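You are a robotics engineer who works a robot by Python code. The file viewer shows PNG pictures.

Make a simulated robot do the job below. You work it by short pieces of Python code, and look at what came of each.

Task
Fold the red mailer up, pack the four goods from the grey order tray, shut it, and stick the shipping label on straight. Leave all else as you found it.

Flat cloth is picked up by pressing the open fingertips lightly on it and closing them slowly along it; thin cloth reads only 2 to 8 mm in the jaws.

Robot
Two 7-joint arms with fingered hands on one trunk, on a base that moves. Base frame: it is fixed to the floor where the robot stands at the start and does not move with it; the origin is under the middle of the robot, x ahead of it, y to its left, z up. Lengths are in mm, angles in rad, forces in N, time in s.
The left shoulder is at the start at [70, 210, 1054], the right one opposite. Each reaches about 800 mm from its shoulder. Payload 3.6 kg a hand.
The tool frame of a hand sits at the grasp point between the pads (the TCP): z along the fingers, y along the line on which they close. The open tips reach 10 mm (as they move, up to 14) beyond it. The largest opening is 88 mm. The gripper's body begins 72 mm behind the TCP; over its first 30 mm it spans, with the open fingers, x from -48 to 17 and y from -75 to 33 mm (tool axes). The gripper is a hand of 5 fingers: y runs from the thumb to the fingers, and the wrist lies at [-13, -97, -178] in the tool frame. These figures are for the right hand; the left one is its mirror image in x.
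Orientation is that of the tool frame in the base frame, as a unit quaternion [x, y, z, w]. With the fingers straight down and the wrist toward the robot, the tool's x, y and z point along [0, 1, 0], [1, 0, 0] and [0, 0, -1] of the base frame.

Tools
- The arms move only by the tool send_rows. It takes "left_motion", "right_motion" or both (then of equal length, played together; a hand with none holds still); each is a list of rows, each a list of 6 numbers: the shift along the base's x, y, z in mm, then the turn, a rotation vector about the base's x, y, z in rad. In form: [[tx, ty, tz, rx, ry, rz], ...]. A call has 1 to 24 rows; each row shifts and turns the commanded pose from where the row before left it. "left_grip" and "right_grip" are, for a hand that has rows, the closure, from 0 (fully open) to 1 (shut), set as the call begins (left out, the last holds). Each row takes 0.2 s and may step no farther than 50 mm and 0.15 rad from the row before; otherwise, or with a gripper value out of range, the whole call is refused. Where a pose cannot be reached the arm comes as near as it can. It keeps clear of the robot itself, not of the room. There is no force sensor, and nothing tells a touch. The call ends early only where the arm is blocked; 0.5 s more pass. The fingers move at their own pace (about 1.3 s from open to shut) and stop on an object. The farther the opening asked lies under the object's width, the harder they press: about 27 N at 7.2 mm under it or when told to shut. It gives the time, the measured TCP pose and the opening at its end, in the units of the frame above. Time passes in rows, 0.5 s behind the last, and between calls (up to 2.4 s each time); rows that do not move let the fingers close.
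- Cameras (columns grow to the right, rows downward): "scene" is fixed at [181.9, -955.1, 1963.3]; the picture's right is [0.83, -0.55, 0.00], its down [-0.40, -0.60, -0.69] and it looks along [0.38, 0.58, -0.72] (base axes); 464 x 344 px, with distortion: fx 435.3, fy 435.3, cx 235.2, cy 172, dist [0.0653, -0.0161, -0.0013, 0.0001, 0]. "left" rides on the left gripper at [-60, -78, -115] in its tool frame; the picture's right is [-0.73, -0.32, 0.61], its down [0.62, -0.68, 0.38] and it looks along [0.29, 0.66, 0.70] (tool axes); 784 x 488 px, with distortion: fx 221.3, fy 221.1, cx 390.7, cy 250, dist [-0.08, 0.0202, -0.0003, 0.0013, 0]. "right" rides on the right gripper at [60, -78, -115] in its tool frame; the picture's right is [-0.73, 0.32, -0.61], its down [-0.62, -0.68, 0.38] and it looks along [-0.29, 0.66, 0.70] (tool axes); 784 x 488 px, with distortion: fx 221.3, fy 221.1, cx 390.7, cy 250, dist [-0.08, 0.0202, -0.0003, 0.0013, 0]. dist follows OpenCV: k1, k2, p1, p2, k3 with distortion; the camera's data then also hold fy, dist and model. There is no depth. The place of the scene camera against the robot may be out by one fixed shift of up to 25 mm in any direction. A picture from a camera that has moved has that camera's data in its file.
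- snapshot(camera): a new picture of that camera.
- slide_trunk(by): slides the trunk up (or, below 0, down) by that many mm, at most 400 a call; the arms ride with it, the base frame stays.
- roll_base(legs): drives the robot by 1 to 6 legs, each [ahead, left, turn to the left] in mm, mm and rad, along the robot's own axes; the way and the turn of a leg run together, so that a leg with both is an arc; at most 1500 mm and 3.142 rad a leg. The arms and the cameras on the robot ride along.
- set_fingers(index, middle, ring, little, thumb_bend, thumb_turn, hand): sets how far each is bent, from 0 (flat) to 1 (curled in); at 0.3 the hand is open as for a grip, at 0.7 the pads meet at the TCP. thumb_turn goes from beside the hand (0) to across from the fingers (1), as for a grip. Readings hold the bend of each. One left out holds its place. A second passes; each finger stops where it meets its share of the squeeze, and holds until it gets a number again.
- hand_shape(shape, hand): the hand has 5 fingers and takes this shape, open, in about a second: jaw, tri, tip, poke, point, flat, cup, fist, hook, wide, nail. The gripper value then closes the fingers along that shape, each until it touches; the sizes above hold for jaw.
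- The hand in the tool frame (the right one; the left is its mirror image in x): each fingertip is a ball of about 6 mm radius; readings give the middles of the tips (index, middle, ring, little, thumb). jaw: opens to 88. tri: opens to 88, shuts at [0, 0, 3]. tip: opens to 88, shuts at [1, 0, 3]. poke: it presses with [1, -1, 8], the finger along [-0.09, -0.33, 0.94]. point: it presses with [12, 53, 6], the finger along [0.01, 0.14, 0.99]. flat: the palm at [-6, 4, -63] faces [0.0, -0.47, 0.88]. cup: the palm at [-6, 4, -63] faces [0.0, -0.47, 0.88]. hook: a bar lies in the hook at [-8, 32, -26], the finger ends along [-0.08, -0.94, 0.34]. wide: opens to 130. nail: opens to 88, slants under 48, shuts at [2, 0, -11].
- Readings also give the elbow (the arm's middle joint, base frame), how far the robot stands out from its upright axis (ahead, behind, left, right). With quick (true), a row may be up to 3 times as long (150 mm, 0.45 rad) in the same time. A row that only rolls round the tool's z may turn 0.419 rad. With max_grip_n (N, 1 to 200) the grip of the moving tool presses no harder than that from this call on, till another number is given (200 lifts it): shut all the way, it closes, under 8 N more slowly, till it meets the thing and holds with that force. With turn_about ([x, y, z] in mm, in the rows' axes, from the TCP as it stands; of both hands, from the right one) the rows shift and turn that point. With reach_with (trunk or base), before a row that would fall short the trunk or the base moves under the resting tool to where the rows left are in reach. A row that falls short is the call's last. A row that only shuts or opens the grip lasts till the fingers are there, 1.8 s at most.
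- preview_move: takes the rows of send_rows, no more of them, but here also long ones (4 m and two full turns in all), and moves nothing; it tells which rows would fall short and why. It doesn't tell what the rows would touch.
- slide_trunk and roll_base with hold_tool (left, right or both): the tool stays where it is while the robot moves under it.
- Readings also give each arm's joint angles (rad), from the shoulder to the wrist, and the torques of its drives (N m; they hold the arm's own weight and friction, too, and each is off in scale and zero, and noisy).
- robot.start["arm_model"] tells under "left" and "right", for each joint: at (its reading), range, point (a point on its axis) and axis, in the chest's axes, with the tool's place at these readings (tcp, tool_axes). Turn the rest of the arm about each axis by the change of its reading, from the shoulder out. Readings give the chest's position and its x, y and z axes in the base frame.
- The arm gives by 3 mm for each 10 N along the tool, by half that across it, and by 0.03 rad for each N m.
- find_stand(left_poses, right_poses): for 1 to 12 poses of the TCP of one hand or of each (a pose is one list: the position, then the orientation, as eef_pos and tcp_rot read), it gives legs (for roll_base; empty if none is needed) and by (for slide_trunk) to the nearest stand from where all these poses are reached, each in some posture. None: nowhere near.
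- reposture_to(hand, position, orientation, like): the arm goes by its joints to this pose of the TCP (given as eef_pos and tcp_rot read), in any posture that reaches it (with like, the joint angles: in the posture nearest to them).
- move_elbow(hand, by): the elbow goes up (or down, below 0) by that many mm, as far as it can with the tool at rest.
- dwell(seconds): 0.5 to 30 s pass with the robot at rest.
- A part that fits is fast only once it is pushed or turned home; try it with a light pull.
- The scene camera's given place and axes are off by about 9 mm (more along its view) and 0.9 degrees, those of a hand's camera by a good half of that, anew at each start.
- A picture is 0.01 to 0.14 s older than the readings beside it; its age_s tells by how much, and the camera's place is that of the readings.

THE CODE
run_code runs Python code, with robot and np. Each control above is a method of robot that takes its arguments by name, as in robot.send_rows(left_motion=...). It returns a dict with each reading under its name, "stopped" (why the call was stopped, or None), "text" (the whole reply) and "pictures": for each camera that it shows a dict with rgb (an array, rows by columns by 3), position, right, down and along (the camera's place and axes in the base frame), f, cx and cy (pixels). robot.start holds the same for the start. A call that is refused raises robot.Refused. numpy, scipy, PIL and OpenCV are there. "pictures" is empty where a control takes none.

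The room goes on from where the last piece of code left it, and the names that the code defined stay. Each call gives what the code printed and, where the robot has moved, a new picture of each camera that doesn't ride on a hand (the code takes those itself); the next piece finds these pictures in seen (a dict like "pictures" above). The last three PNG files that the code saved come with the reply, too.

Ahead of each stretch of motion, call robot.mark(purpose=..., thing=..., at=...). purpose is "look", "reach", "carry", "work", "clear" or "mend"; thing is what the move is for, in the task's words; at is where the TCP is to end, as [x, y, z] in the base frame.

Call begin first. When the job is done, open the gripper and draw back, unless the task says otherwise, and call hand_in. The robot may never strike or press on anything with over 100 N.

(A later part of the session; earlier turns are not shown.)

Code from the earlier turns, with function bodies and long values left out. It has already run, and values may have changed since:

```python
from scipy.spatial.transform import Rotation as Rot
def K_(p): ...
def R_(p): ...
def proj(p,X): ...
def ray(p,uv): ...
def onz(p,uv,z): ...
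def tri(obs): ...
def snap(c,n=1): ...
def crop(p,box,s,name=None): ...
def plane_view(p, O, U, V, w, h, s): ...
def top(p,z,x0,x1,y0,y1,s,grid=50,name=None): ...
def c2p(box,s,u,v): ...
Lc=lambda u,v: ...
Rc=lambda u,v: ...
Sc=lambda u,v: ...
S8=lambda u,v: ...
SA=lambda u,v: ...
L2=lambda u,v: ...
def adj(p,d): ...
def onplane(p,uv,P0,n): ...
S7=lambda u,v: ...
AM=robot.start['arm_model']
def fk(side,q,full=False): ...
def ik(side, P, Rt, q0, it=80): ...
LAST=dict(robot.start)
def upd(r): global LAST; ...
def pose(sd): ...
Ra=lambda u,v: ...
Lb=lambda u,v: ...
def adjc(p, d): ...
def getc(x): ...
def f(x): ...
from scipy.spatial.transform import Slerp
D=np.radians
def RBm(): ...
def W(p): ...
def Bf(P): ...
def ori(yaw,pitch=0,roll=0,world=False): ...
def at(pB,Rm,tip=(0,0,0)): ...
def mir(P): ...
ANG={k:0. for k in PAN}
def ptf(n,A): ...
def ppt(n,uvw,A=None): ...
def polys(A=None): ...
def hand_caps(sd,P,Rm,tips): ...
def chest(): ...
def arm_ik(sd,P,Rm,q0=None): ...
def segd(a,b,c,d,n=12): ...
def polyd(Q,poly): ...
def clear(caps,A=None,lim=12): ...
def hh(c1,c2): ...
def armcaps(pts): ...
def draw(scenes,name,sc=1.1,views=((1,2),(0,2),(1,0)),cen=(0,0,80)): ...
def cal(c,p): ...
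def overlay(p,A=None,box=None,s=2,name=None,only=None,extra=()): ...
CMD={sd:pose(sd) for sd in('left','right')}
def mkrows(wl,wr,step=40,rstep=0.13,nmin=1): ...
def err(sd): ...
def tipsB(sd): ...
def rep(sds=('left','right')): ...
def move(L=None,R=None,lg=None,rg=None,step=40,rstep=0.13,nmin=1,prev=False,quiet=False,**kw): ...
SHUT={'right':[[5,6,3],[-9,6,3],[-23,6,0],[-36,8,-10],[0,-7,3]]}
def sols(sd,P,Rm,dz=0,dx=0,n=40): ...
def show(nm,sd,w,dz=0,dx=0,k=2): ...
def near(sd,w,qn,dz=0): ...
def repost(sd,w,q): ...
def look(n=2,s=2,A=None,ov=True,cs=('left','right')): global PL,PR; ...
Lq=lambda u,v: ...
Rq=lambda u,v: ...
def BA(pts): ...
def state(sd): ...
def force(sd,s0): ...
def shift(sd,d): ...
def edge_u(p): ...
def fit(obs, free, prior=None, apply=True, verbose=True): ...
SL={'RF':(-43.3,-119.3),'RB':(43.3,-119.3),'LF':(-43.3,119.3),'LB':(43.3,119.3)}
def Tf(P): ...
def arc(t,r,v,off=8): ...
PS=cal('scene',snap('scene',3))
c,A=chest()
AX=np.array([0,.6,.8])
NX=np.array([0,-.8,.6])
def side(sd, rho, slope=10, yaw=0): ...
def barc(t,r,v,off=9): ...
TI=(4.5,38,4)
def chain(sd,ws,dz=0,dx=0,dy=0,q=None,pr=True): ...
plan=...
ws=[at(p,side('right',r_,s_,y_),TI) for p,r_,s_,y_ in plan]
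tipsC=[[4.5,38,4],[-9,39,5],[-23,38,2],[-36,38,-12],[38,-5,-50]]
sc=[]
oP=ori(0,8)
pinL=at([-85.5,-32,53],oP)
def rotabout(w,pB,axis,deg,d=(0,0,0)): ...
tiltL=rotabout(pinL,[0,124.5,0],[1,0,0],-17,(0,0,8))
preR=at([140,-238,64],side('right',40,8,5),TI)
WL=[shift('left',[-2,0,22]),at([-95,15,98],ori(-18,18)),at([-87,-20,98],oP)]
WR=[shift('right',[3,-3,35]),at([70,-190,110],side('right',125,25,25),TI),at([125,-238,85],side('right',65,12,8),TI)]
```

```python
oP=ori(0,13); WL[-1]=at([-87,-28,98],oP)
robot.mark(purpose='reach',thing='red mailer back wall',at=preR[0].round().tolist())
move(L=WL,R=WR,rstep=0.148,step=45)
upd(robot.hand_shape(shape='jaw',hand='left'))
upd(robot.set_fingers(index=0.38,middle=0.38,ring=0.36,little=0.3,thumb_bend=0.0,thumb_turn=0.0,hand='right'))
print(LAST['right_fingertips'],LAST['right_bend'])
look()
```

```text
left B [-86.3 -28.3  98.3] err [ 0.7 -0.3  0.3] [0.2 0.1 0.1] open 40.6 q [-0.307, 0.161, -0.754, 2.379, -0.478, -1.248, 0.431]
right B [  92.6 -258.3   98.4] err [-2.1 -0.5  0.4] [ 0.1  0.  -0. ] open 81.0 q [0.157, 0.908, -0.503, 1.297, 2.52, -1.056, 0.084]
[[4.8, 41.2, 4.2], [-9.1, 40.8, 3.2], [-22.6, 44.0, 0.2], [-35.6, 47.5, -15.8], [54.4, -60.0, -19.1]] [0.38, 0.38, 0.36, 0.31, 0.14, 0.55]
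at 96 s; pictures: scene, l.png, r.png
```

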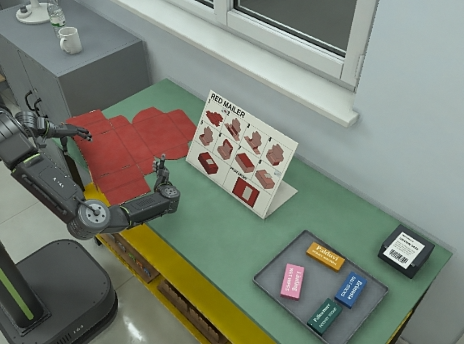

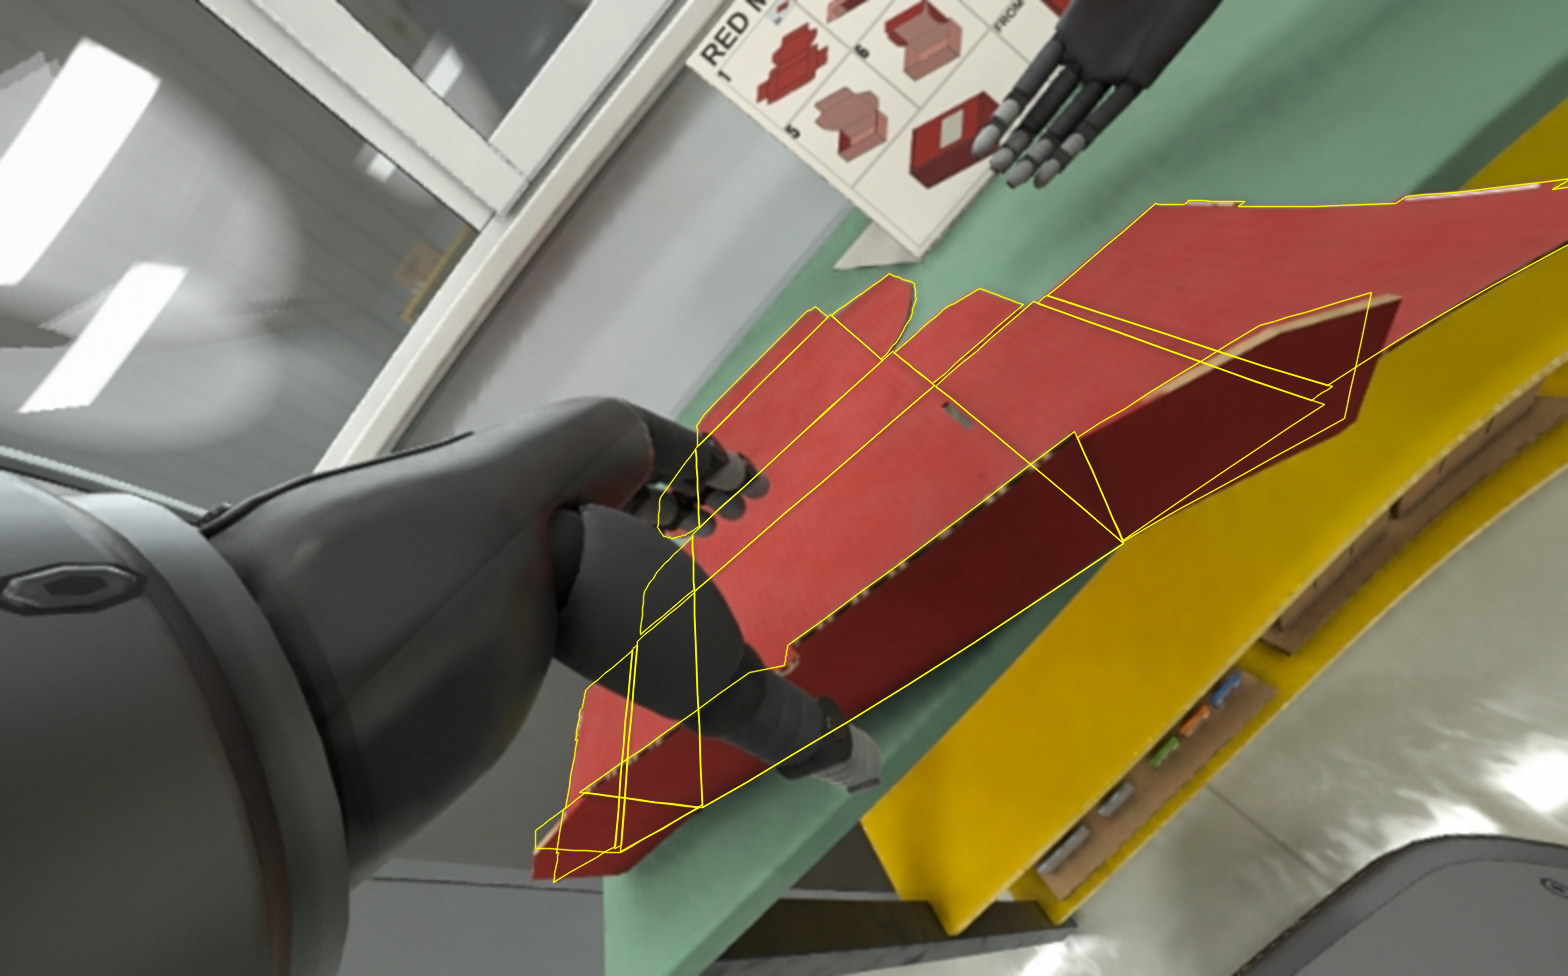

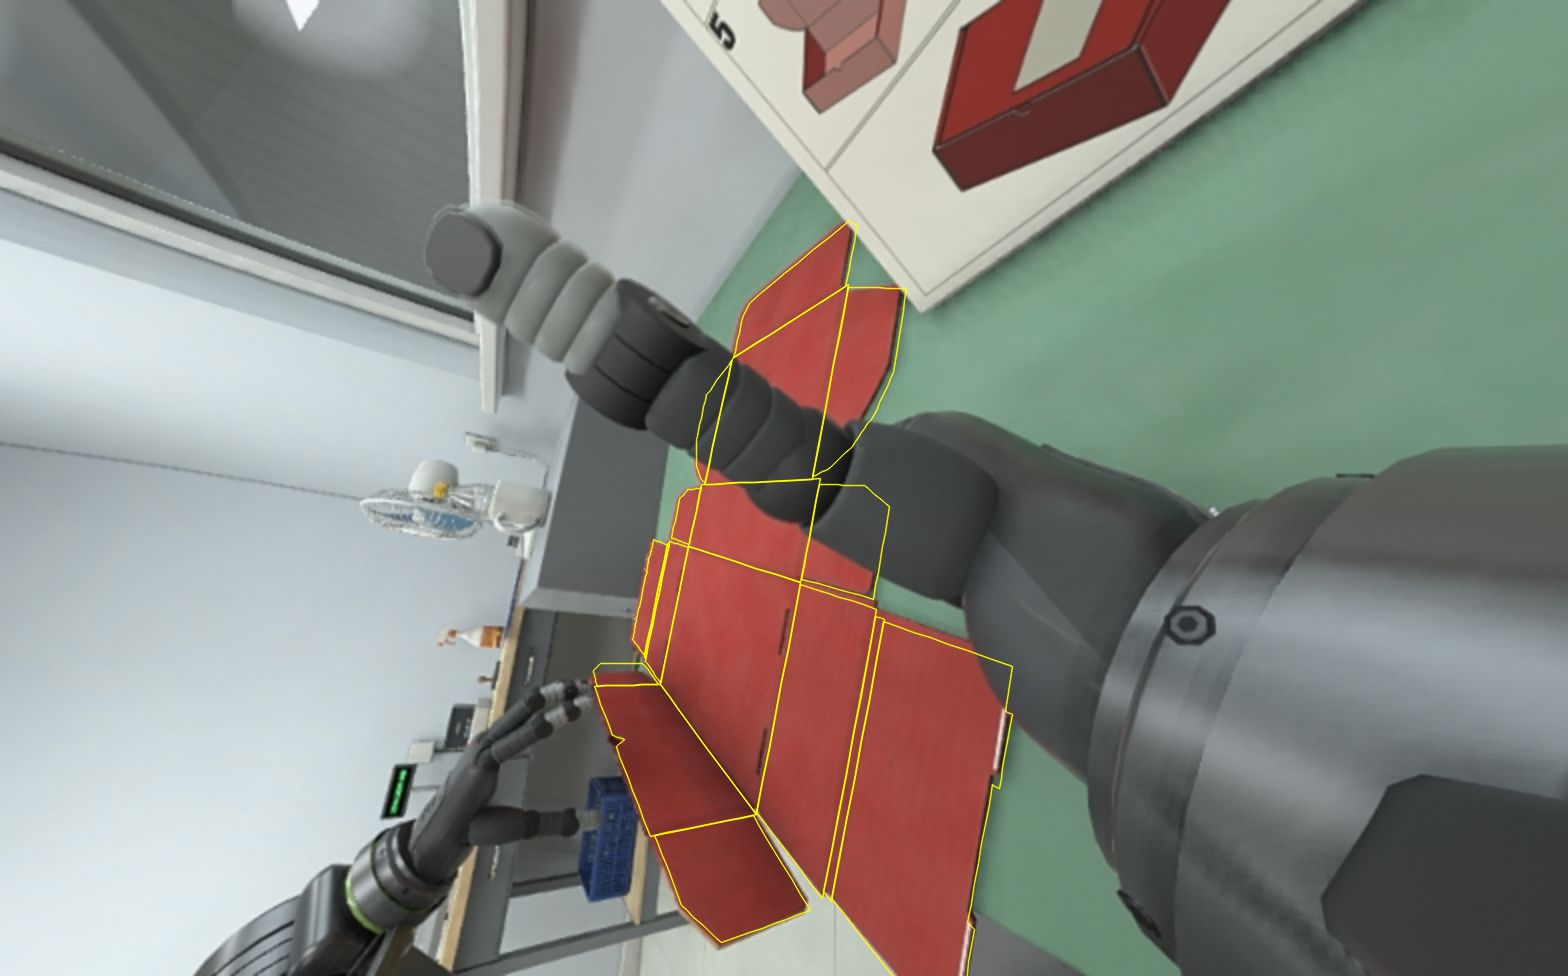

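```python
ANG['eFR']=-10; ANG['eFL']=-12
pinL=at([-86.5,-32,54],oP)
robot.mark(purpose='reach',thing='red mailer front wall',at=pinL[0].round().tolist())
move(L=[pinL],R=[preR],lg=0.6,step=12)
move(L=[pinL],lg=1.0)
print(LAST['right_fingertips'],LAST['right_bend']); print(tipsB('right')); print(tipsB('left'))
look()
```

```text
left B [-85.6 -32.4  54.9] err [ 0.9 -0.4  0.9] [0.2 0.1 0.1] open 32.0 q [-0.321, 0.201, -0.759, 2.253, -0.508, -1.112, 0.532]
right B [ 115.3 -259.    86.2] err [-1.4  0.2  0.2] [ 0.2  0.1 -0.1] open 125.8 q [0.298, 0.81, -0.602, 1.037, 2.571, -1.236, 0.408]
left B [-85.5 -32.4  54.8] err [ 1.  -0.4  0.8] [ 0.4 -0.1 -0. ] open 0.0 q [-0.319, 0.202, -0.759, 2.253, -0.506, -1.112, 0.531]
[[4.8, 41.2, 4.2], [-9.1, 40.8, 3.2], [-22.6, 44.0, 0.2], [-36.9, 47.9, -15.9], [88.8, -39.1, -74.9]] [0.38, 0.38, 0.36, 0.29, 0.0, 0.06]
[[ 140.8 -236.    62.3]
 [ 130.2 -237.3   53.4]
 [ 122.5 -238.7   41.6]
 [ 118.5 -251.4   24.2]
 [ 185.1 -341.8  143.5]]
[[-82.1 -35.8  52.7]
 [-83.1 -24.5  52.9]
 [-82.9  -9.4  55.3]
 [-86.1   4.2  64.2]
 [-92.3 -32.7  51.6]]
at 100 s; pictures: scene, l.png, r.png
```

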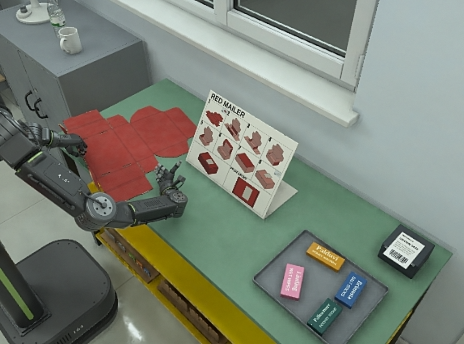

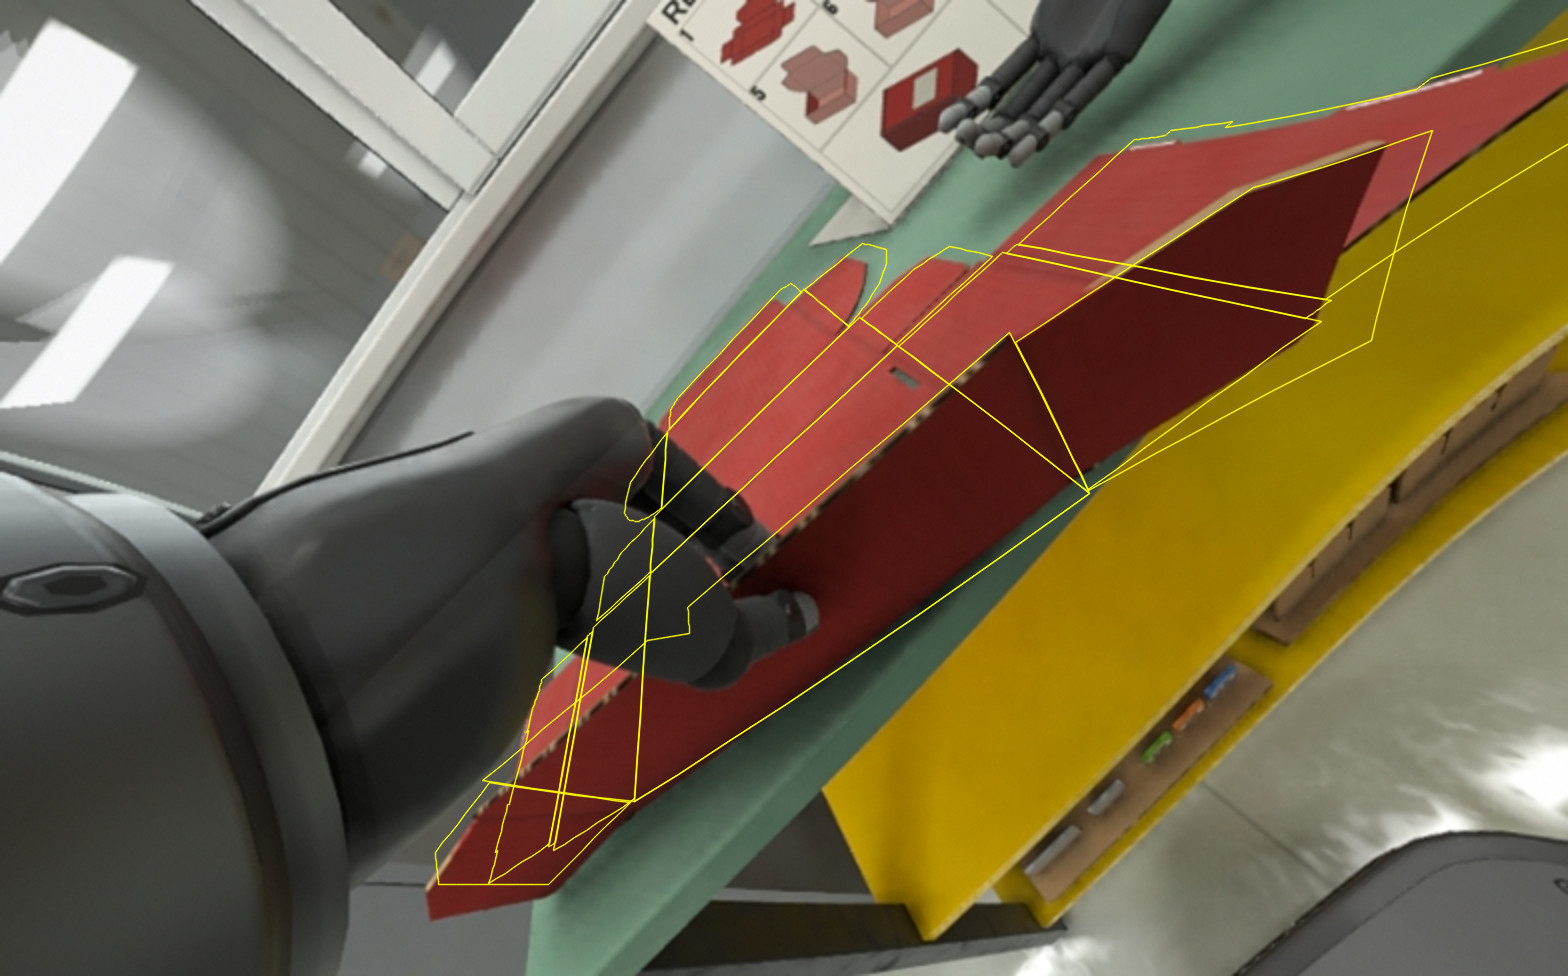

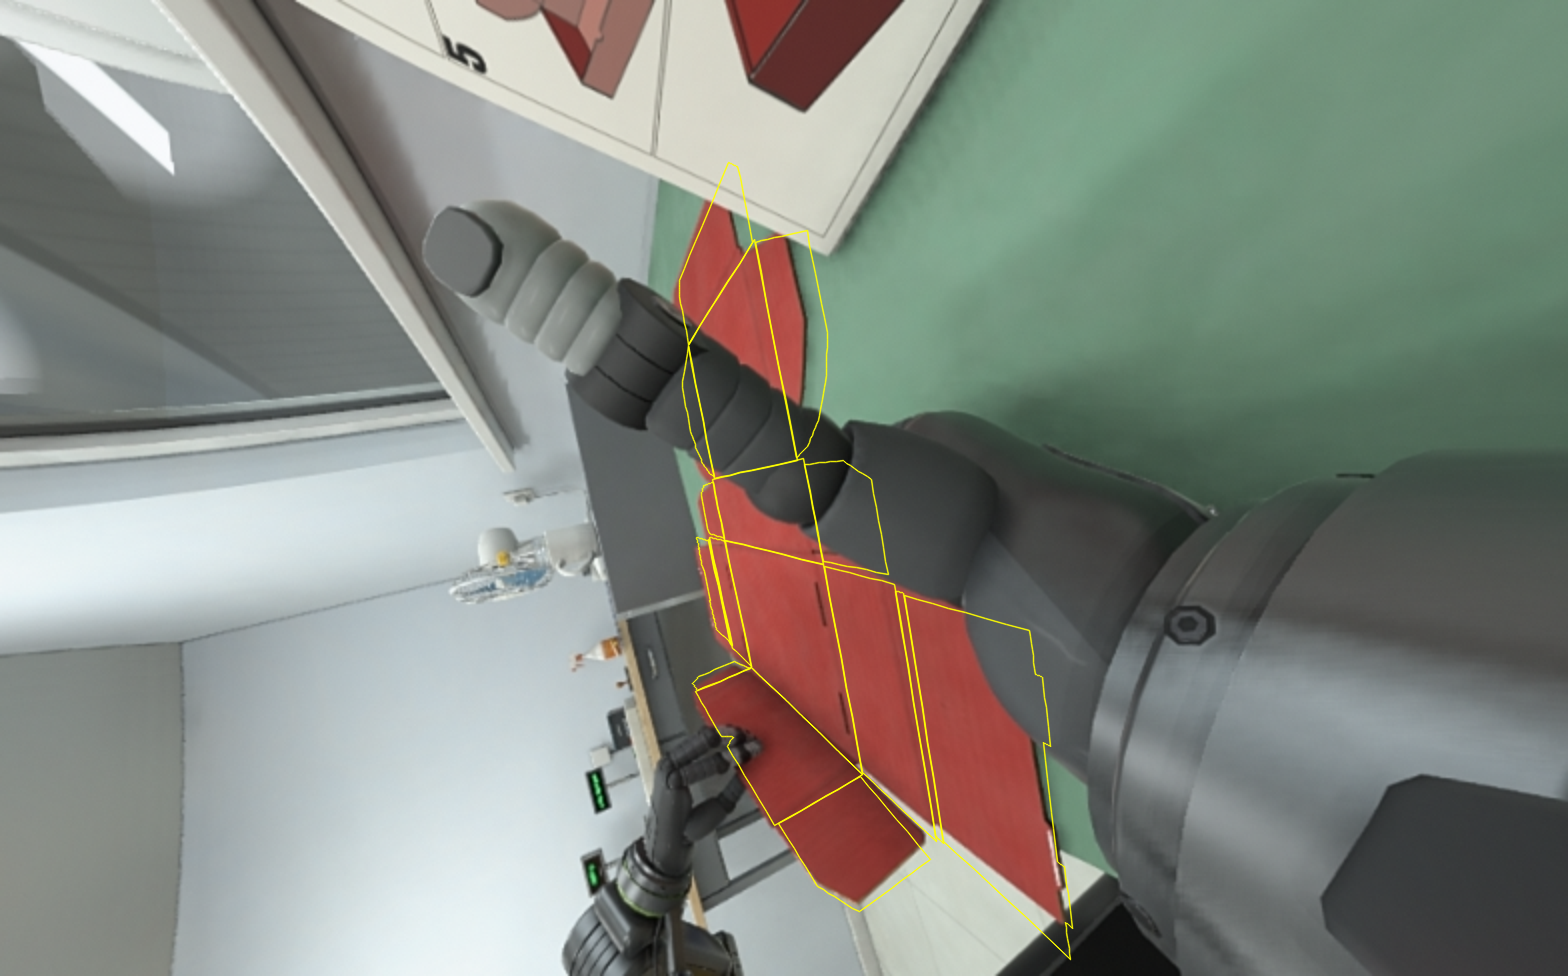

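```python
fit([(PL,L2(905,377),'base',SL['RB']),(PL,L2(1099,156),'inR',(76.5,-286.5)),(PL,L2(928,259),'eBR',(142,-200)),(PL,L2(846,256),'duR',(288,-183)),(PL,L2(867,264),'duR',(229,-183)),(PR,L2(1062,922),'inR',(-76.5,-286.5)),(PR,L2(844,712),'base',SL['RF']),(PR,L2(821,603),'base',SL['RB']),(PR,L2(786,234),'duR',(288,-183)),(PL,L2(487,797),'front',(-159,123,-3)),(PL,L2(1384,147),'eFR',(-141,-200,-3))],['x','y','th','front'])
pinL=CMD['left']
WL=[rotabout(pinL,[0,124.5,0],[1,0,0],-17*k,(0,0,8*min(1,2*k))) for k in(0.5,1)]
robot.mark(purpose='work',thing='red mailer',at=WL[-1][0].round().tolist())
preR=at([140,-232,62],side('right',40,8,4),TI)
move(L=WL,R=[preR,preR],step=9,rstep=0.05)
look(ov=False)
```

```text
{'x': 437.3, 'y': 432.1, 'th': 0.1, 'front': 83.9} res [0.9 1.  1.7 0.5 1.3 1.2 1.2 1.4 2.5 7.6 0.7]
left B [-88.6  -9.7 104.1] err [ 1.4  0.1 -1.4] [-0.1 -0.  -0.2] open 0.0 q [-0.316, 0.34, -0.585, 2.44, -0.089, -1.082, 0.597]
right B [ 116.3 -254.3   85.9] err [-0.7 -0.7  1.9] [ 0.1 -0.2 -0.2] open 125.8 q [0.422, 0.735, -0.651, 0.894, 2.51, -1.33, 0.408]
at 102 s; pictures: scene, l.png, r.png
```

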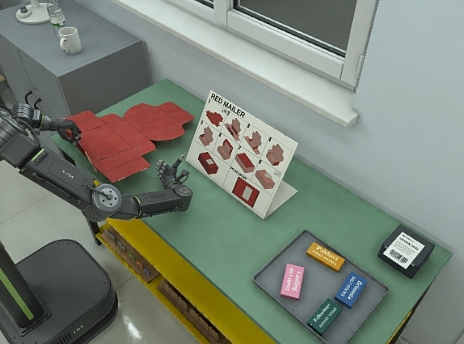

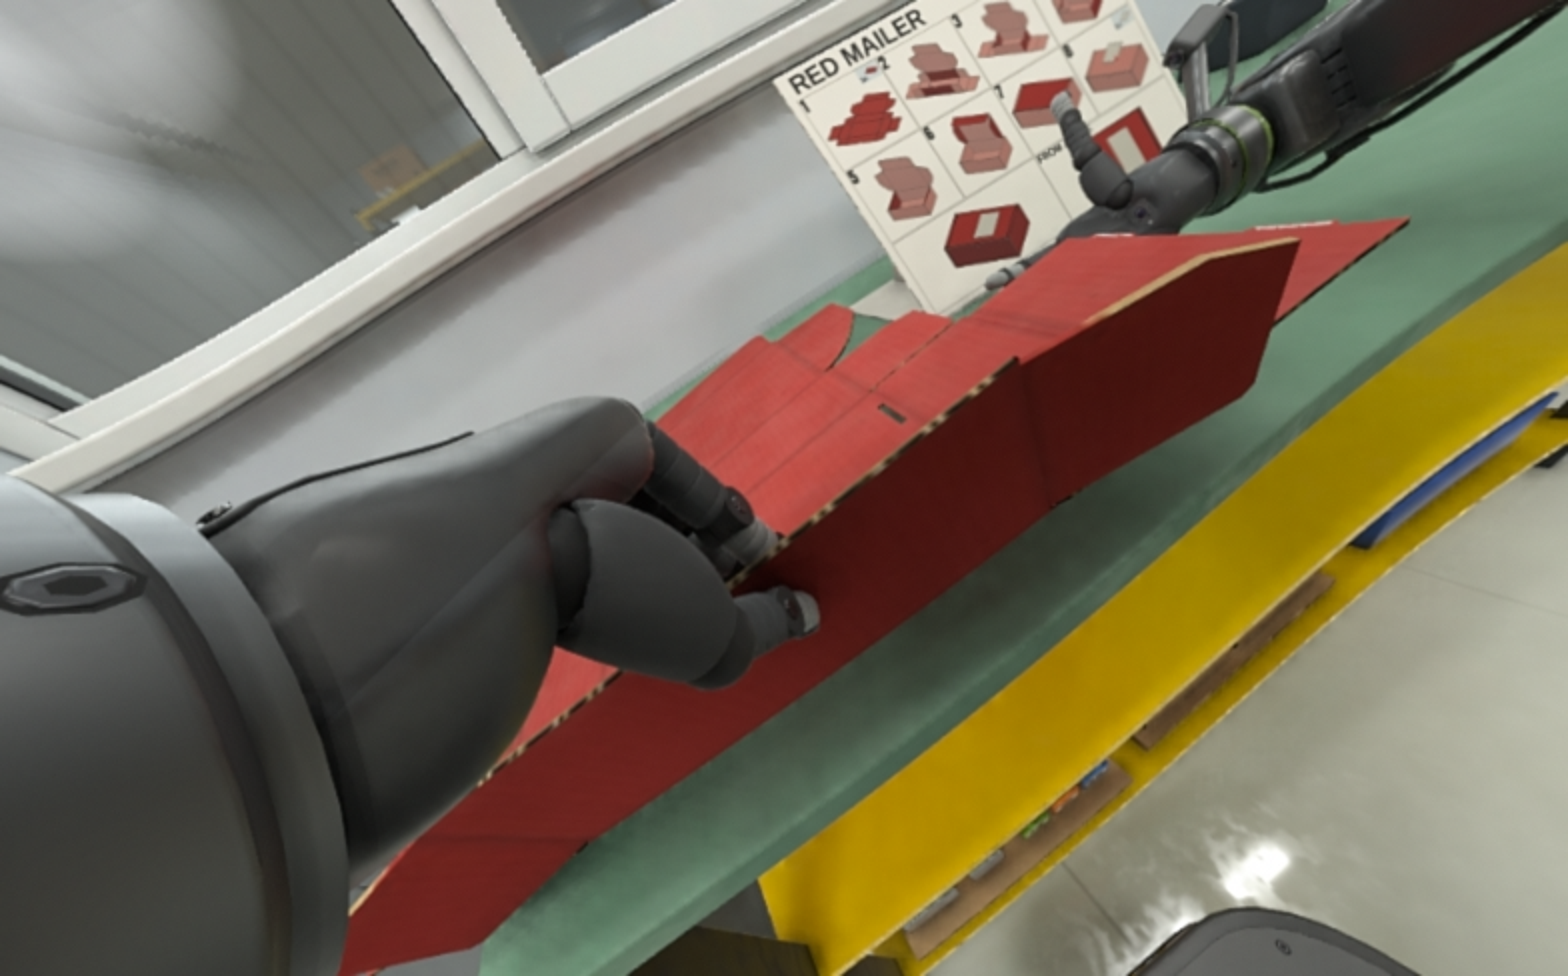

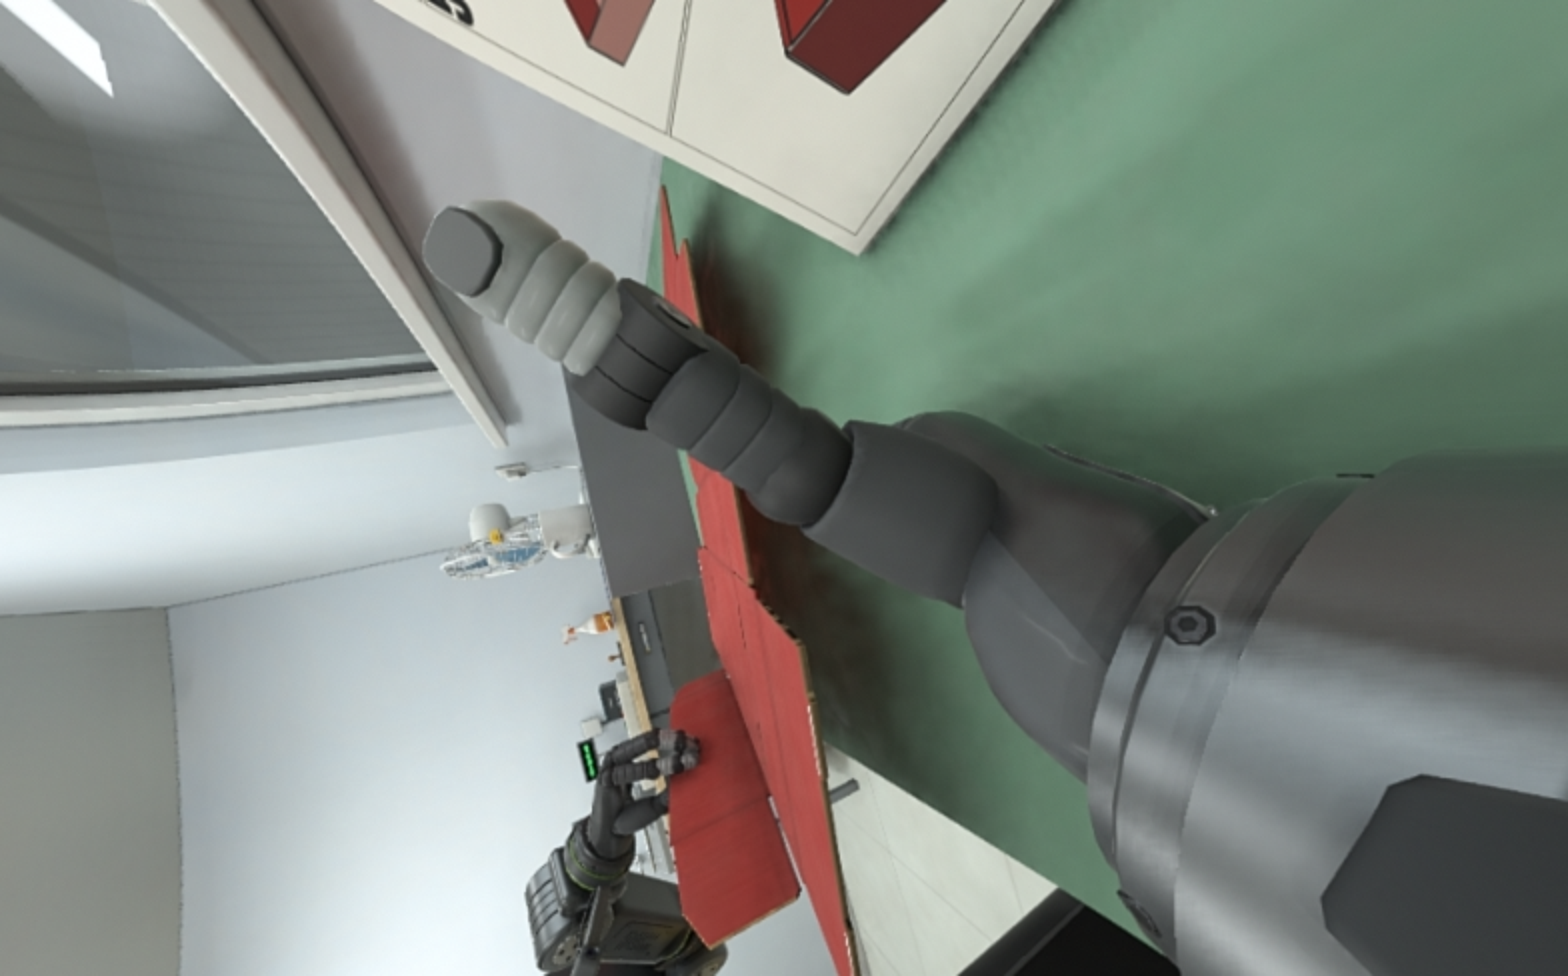

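```python
PS=cal('scene',snap('scene',3)); crop(PS,(40,90,220,220),7,'a.png')
for nm,o in {'earB root':[(PL,L2(951,318)),(PR,L2(752,588))],'flap back':[(PL,L2(1064,238)),(PR,L2(803,645))],'dust far':[(PL,L2(834,304)),(PR,L2(686,240))],'slot RB':[(PL,L2(891,413)),(PR,L2(742,633))]}.items():
    X,r=tri(o); print(nm,Bf(X).round(1),r)
print(tipsB('right'))
```

```text
earB root [  94.5 -171.1   72.5] [0.6 0.6]
flap back [  94.5 -258.9   85.6] [0.1 0.1]
dust far [ 293.6 -144.3   61.3] [2.4 2.4]
slot RB [ 42.6 -96.3  61.9] [0.4 0.4]
[[ 141.4 -231.    62.1]
 [ 130.8 -232.5   53.1]
 [ 123.2 -234.1   41.3]
 [ 119.6 -246.9   23.9]
 [ 187.2 -335.8  143.8]]
at 102 s; pictures: a.png
```

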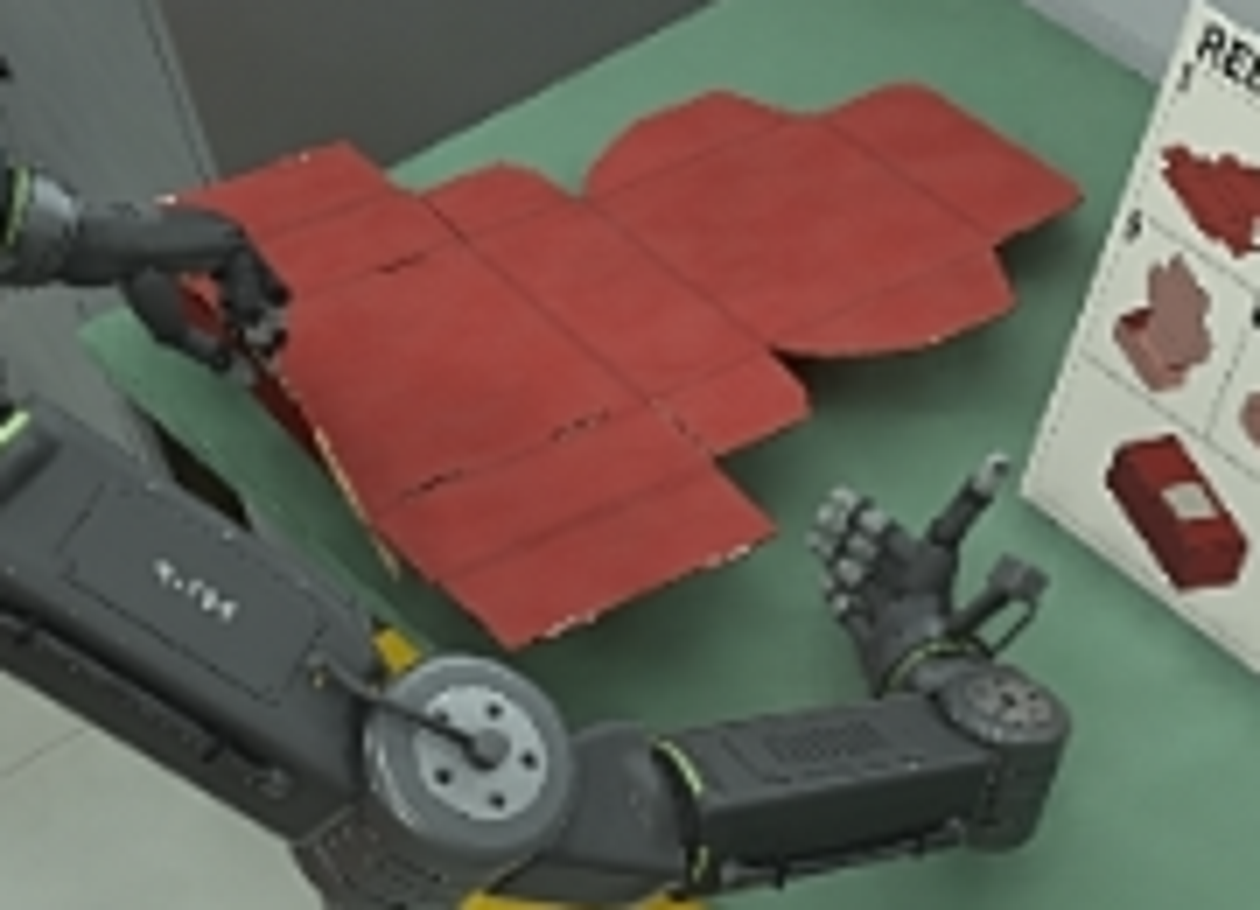

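```python
L3=rotabout(CMD['left'],[0,140,10],[1,0,0],-3,(0,0,16))
WR=[at([148,-200,58],side('right',37,8,1),TI),at([150,-140,57],side('right',36,8,-3),TI),at([150,-78,57],side('right',36,8,-4),TI)]
chain('right',WR); chain('left',[L3])
for w in WR:
    print([(n,round(min(a[2],b[2])-r-760)) for n,a,b,r in hand_caps('right',*w,LAST['right_fingertips']) if min(a[2],b[2])-r-760<22])
move(L=[L3]*3,R=WR,prev=True,step=16);
```

```text
[ 0.52  0.64 -0.71  0.78  2.47 -1.37  0.46] err 0.1 0.0 mg 0.05 elb [-104. -641.] 992.0 wr [ 144. -682.] 841.0
[ 0.6   0.53 -0.77  0.73  2.41 -1.35  0.49] err 0.0 0.0 mg 0.07 elb [ -78. -611.] 989.0 wr [ 173. -628.] 841.0
[ 0.63  0.43 -0.8   0.74  2.38 -1.26  0.52] err 0.0 0.0 mg 0.16 elb [ -65. -582.] 984.0 wr [ 190. -568.] 841.0
[-0.3   0.36 -0.54  2.51 -0.   -1.13  0.61] err 0.0 0.0 mg 0.01 elb [-311.   43.] 918.0 wr [-102. -129.] 1028.0
[('palm', 21), ('palm', 13), ('f1', 21), ('f2', 12), ('t2', 14), ('f3', 5), ('t3', 7)]
[('palm', 20), ('palm', 13), ('f1', 20), ('f2', 11), ('t2', 13), ('f3', 4), ('t3', 6)]
[('palm', 20), ('palm', 13), ('f1', 20), ('f2', 11), ('t2', 13), ('f3', 4), ('t3', 6)]
11 rows; every row is in reach
left fingertips at the last pose, as now bent (base frame): [[351.0, 421.0, 891.0], [351.0, 435.0, 887.0], [349.0, 448.0, 884.0], [347.0, 464.0, 890.0], [342.0, 424.0, 889.0]]
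right fingertips at the last pose, as now bent (base frame): [[589.0, 356.0, 819.0], [579.0, 353.0, 810.0], [570.0, 350.0, 799.0], [568.0, 336.0, 782.0], [655.0, 259.0, 897.0]]
at 102 s; pictures: scene
```

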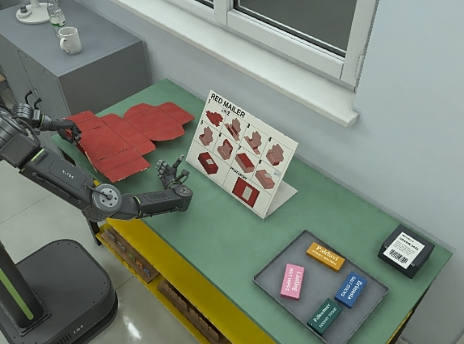

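```python
L3=rotabout(CMD['left'],[0,140,10],[1,0,0],-3,(3,-14,17))
WR=[at([148,-212,59],side('right',35,8,1),TI),at([150,-150,58],side('right',33,8,-3),TI),at([150,-90,58],side('right',33,8,-4),TI)]
robot.mark(purpose='reach',thing='red mailer back wall',at=WR[-1][0].round().tolist())
move(L=[L3]*3,R=WR,step=14)
print(tipsB('right'))
look(ov=False,cs=('left',)); PS=cal('scene',snap('scene',3)); crop(PS,(40,90,220,220),7,'a.png')
```

```text
left B [-85.6 -20.6 129.1] err [ 1.4 -2.  -1.1] [-0.   0.1 -0.2] open 0.0 q [-0.279, 0.302, -0.59, 2.487, -0.052, -1.157, 0.6]
right B [ 131.6 -112.9   84.5] err [-1.   1.2  2.1] [-0.  -0.  -0.2] open 125.8 q [0.599, 0.464, -0.756, 0.792, 2.351, -1.264, 0.597]
[[ 150.6  -87.    57.9]
 [ 139.2  -89.9   50.3]
 [ 130.4  -92.5   39.5]
 [ 126.3 -105.8   22.6]
 [ 218.4 -184.8  132.8]]
at 105 s; pictures: scene, l.png, a.png
```

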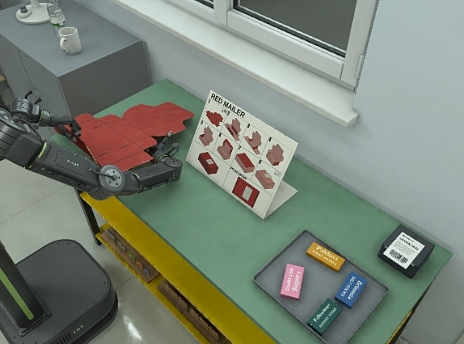

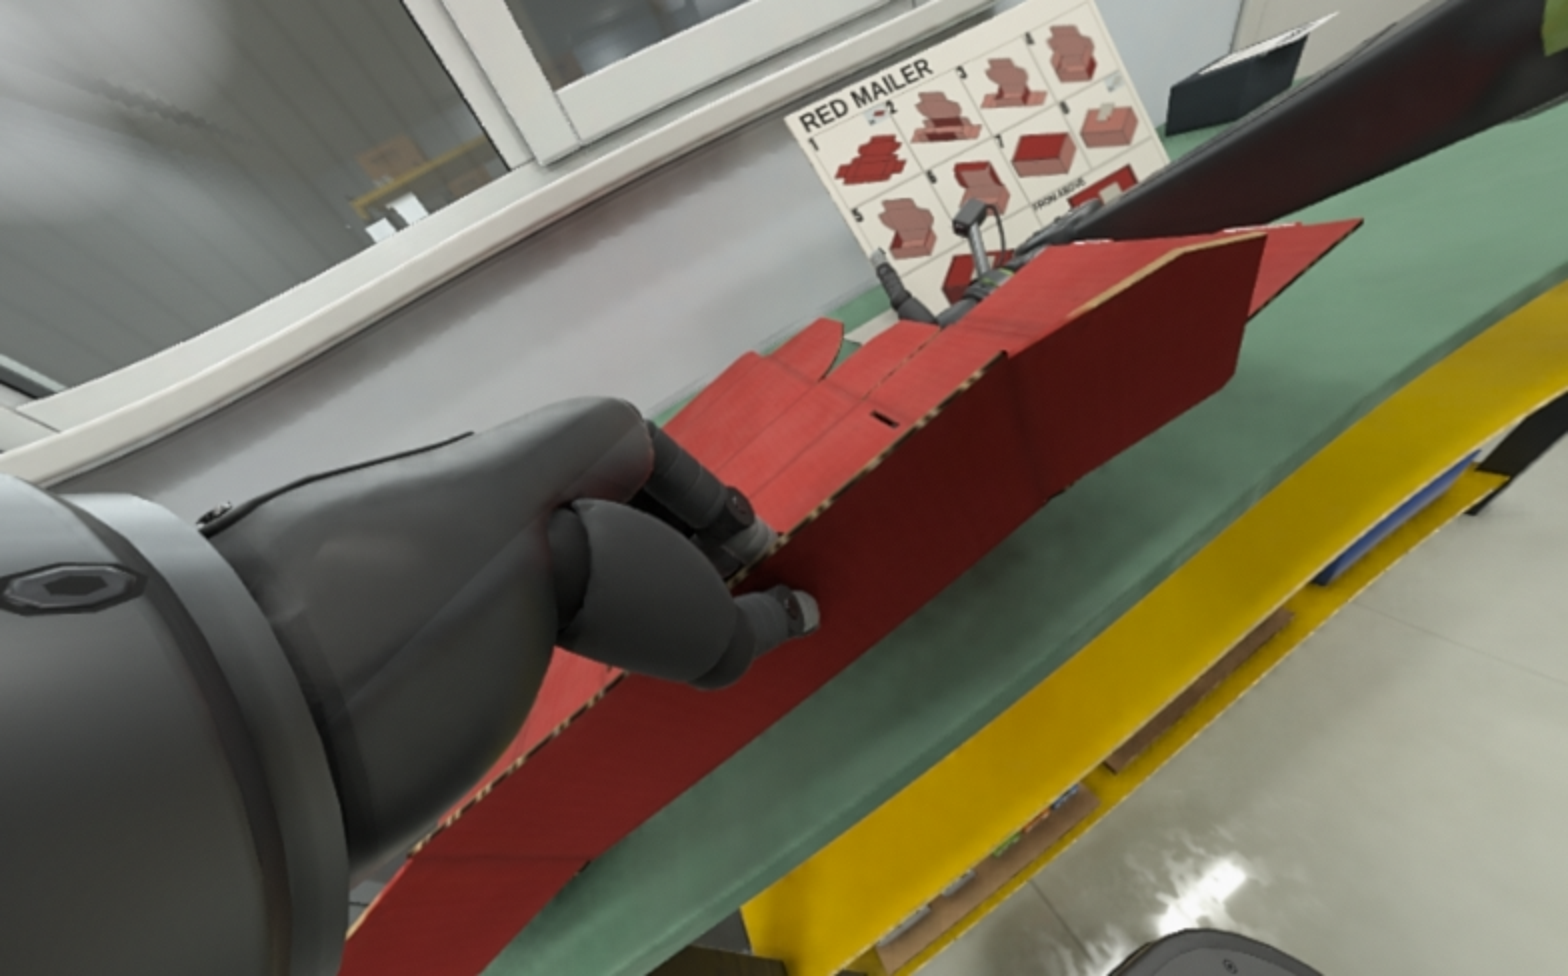

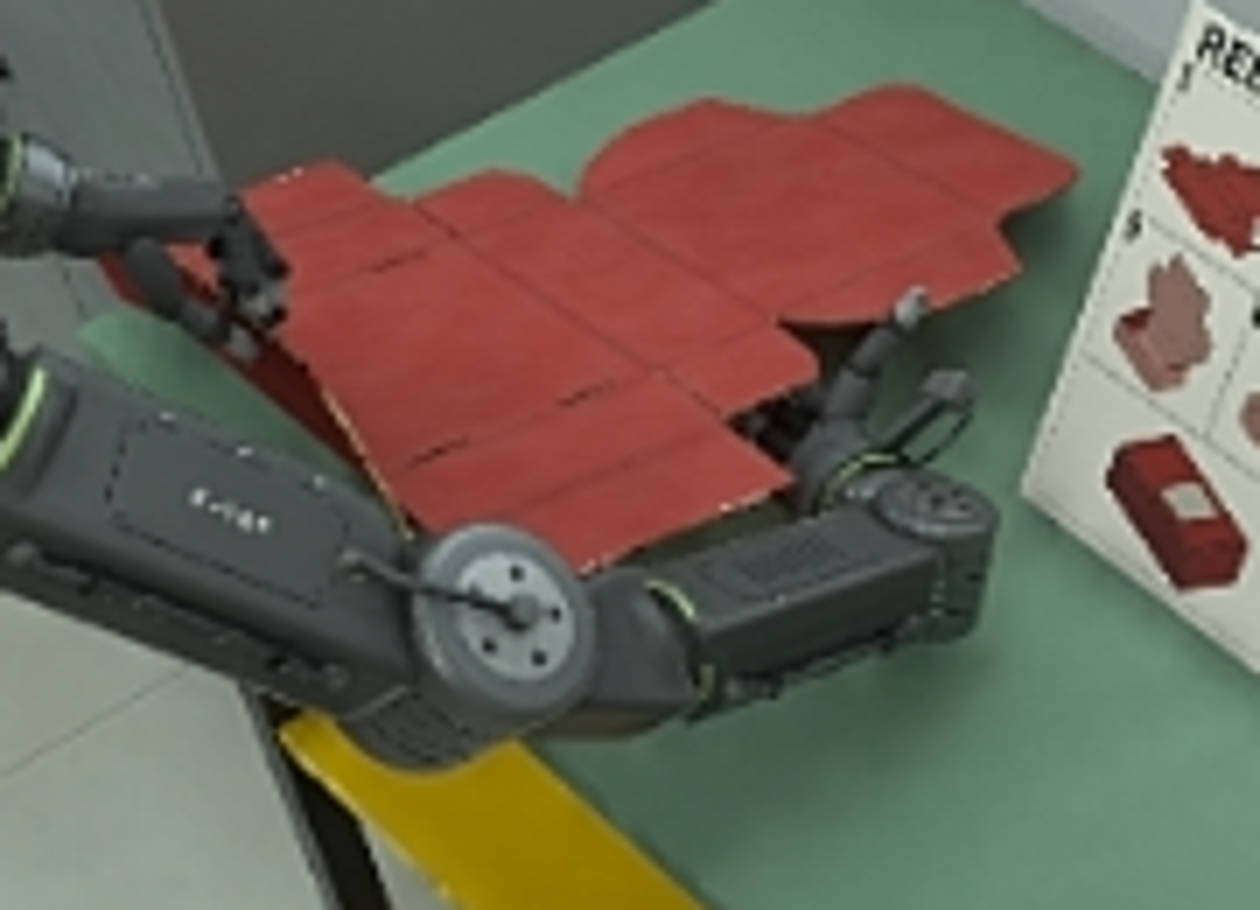

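```python
dn=(pinL[0]+RBm()@np.array([0,-10,1.5]),pinL[1])
mid=((CMD['left'][0]+dn[0])/2,Slerp([0,1],Rot.from_matrix([CMD['left'][1],dn[1]]))(0.5).as_matrix())
robot.mark(purpose='work',thing='red mailer back wall',at=dn[0].round().tolist())
move(L=[mid,dn],R=[at([148,-94,58],side('right',35,8,-4),TI),at([146,-98,58],side('right',37,8,-4),TI)],step=11,rstep=0.06)
print(tipsB('right'))
look(ov=False); PS=cal('scene',snap('scene',3)); crop(PS,(40,90,220,220),7,'a.png')
```

```text
left B [-86.6 -43.8  57.1] err [ 3.3 -1.3  1.6] [ 0.1  0.1 -0.1] open 0.0 q [-0.307, 0.178, -0.789, 2.236, -0.532, -1.129, 0.543]
right B [ 126.9 -122.6   81.9] err [-0.3 -0.2  0.8] [-0.   0.4 -0.1] open 129.1 q [0.595, 0.489, -0.78, 0.799, 2.384, -1.269, 0.518]
[[ 149.2  -95.6   50.5]
 [ 136.1  -99.2   47.1]
 [ 128.2 -101.9   37. ]
 [ 125.3 -115.2   19.8]
 [ 211.5 -193.6  135.1]]
at 107 s; pictures: scene, l.png, r.png, a.png
```

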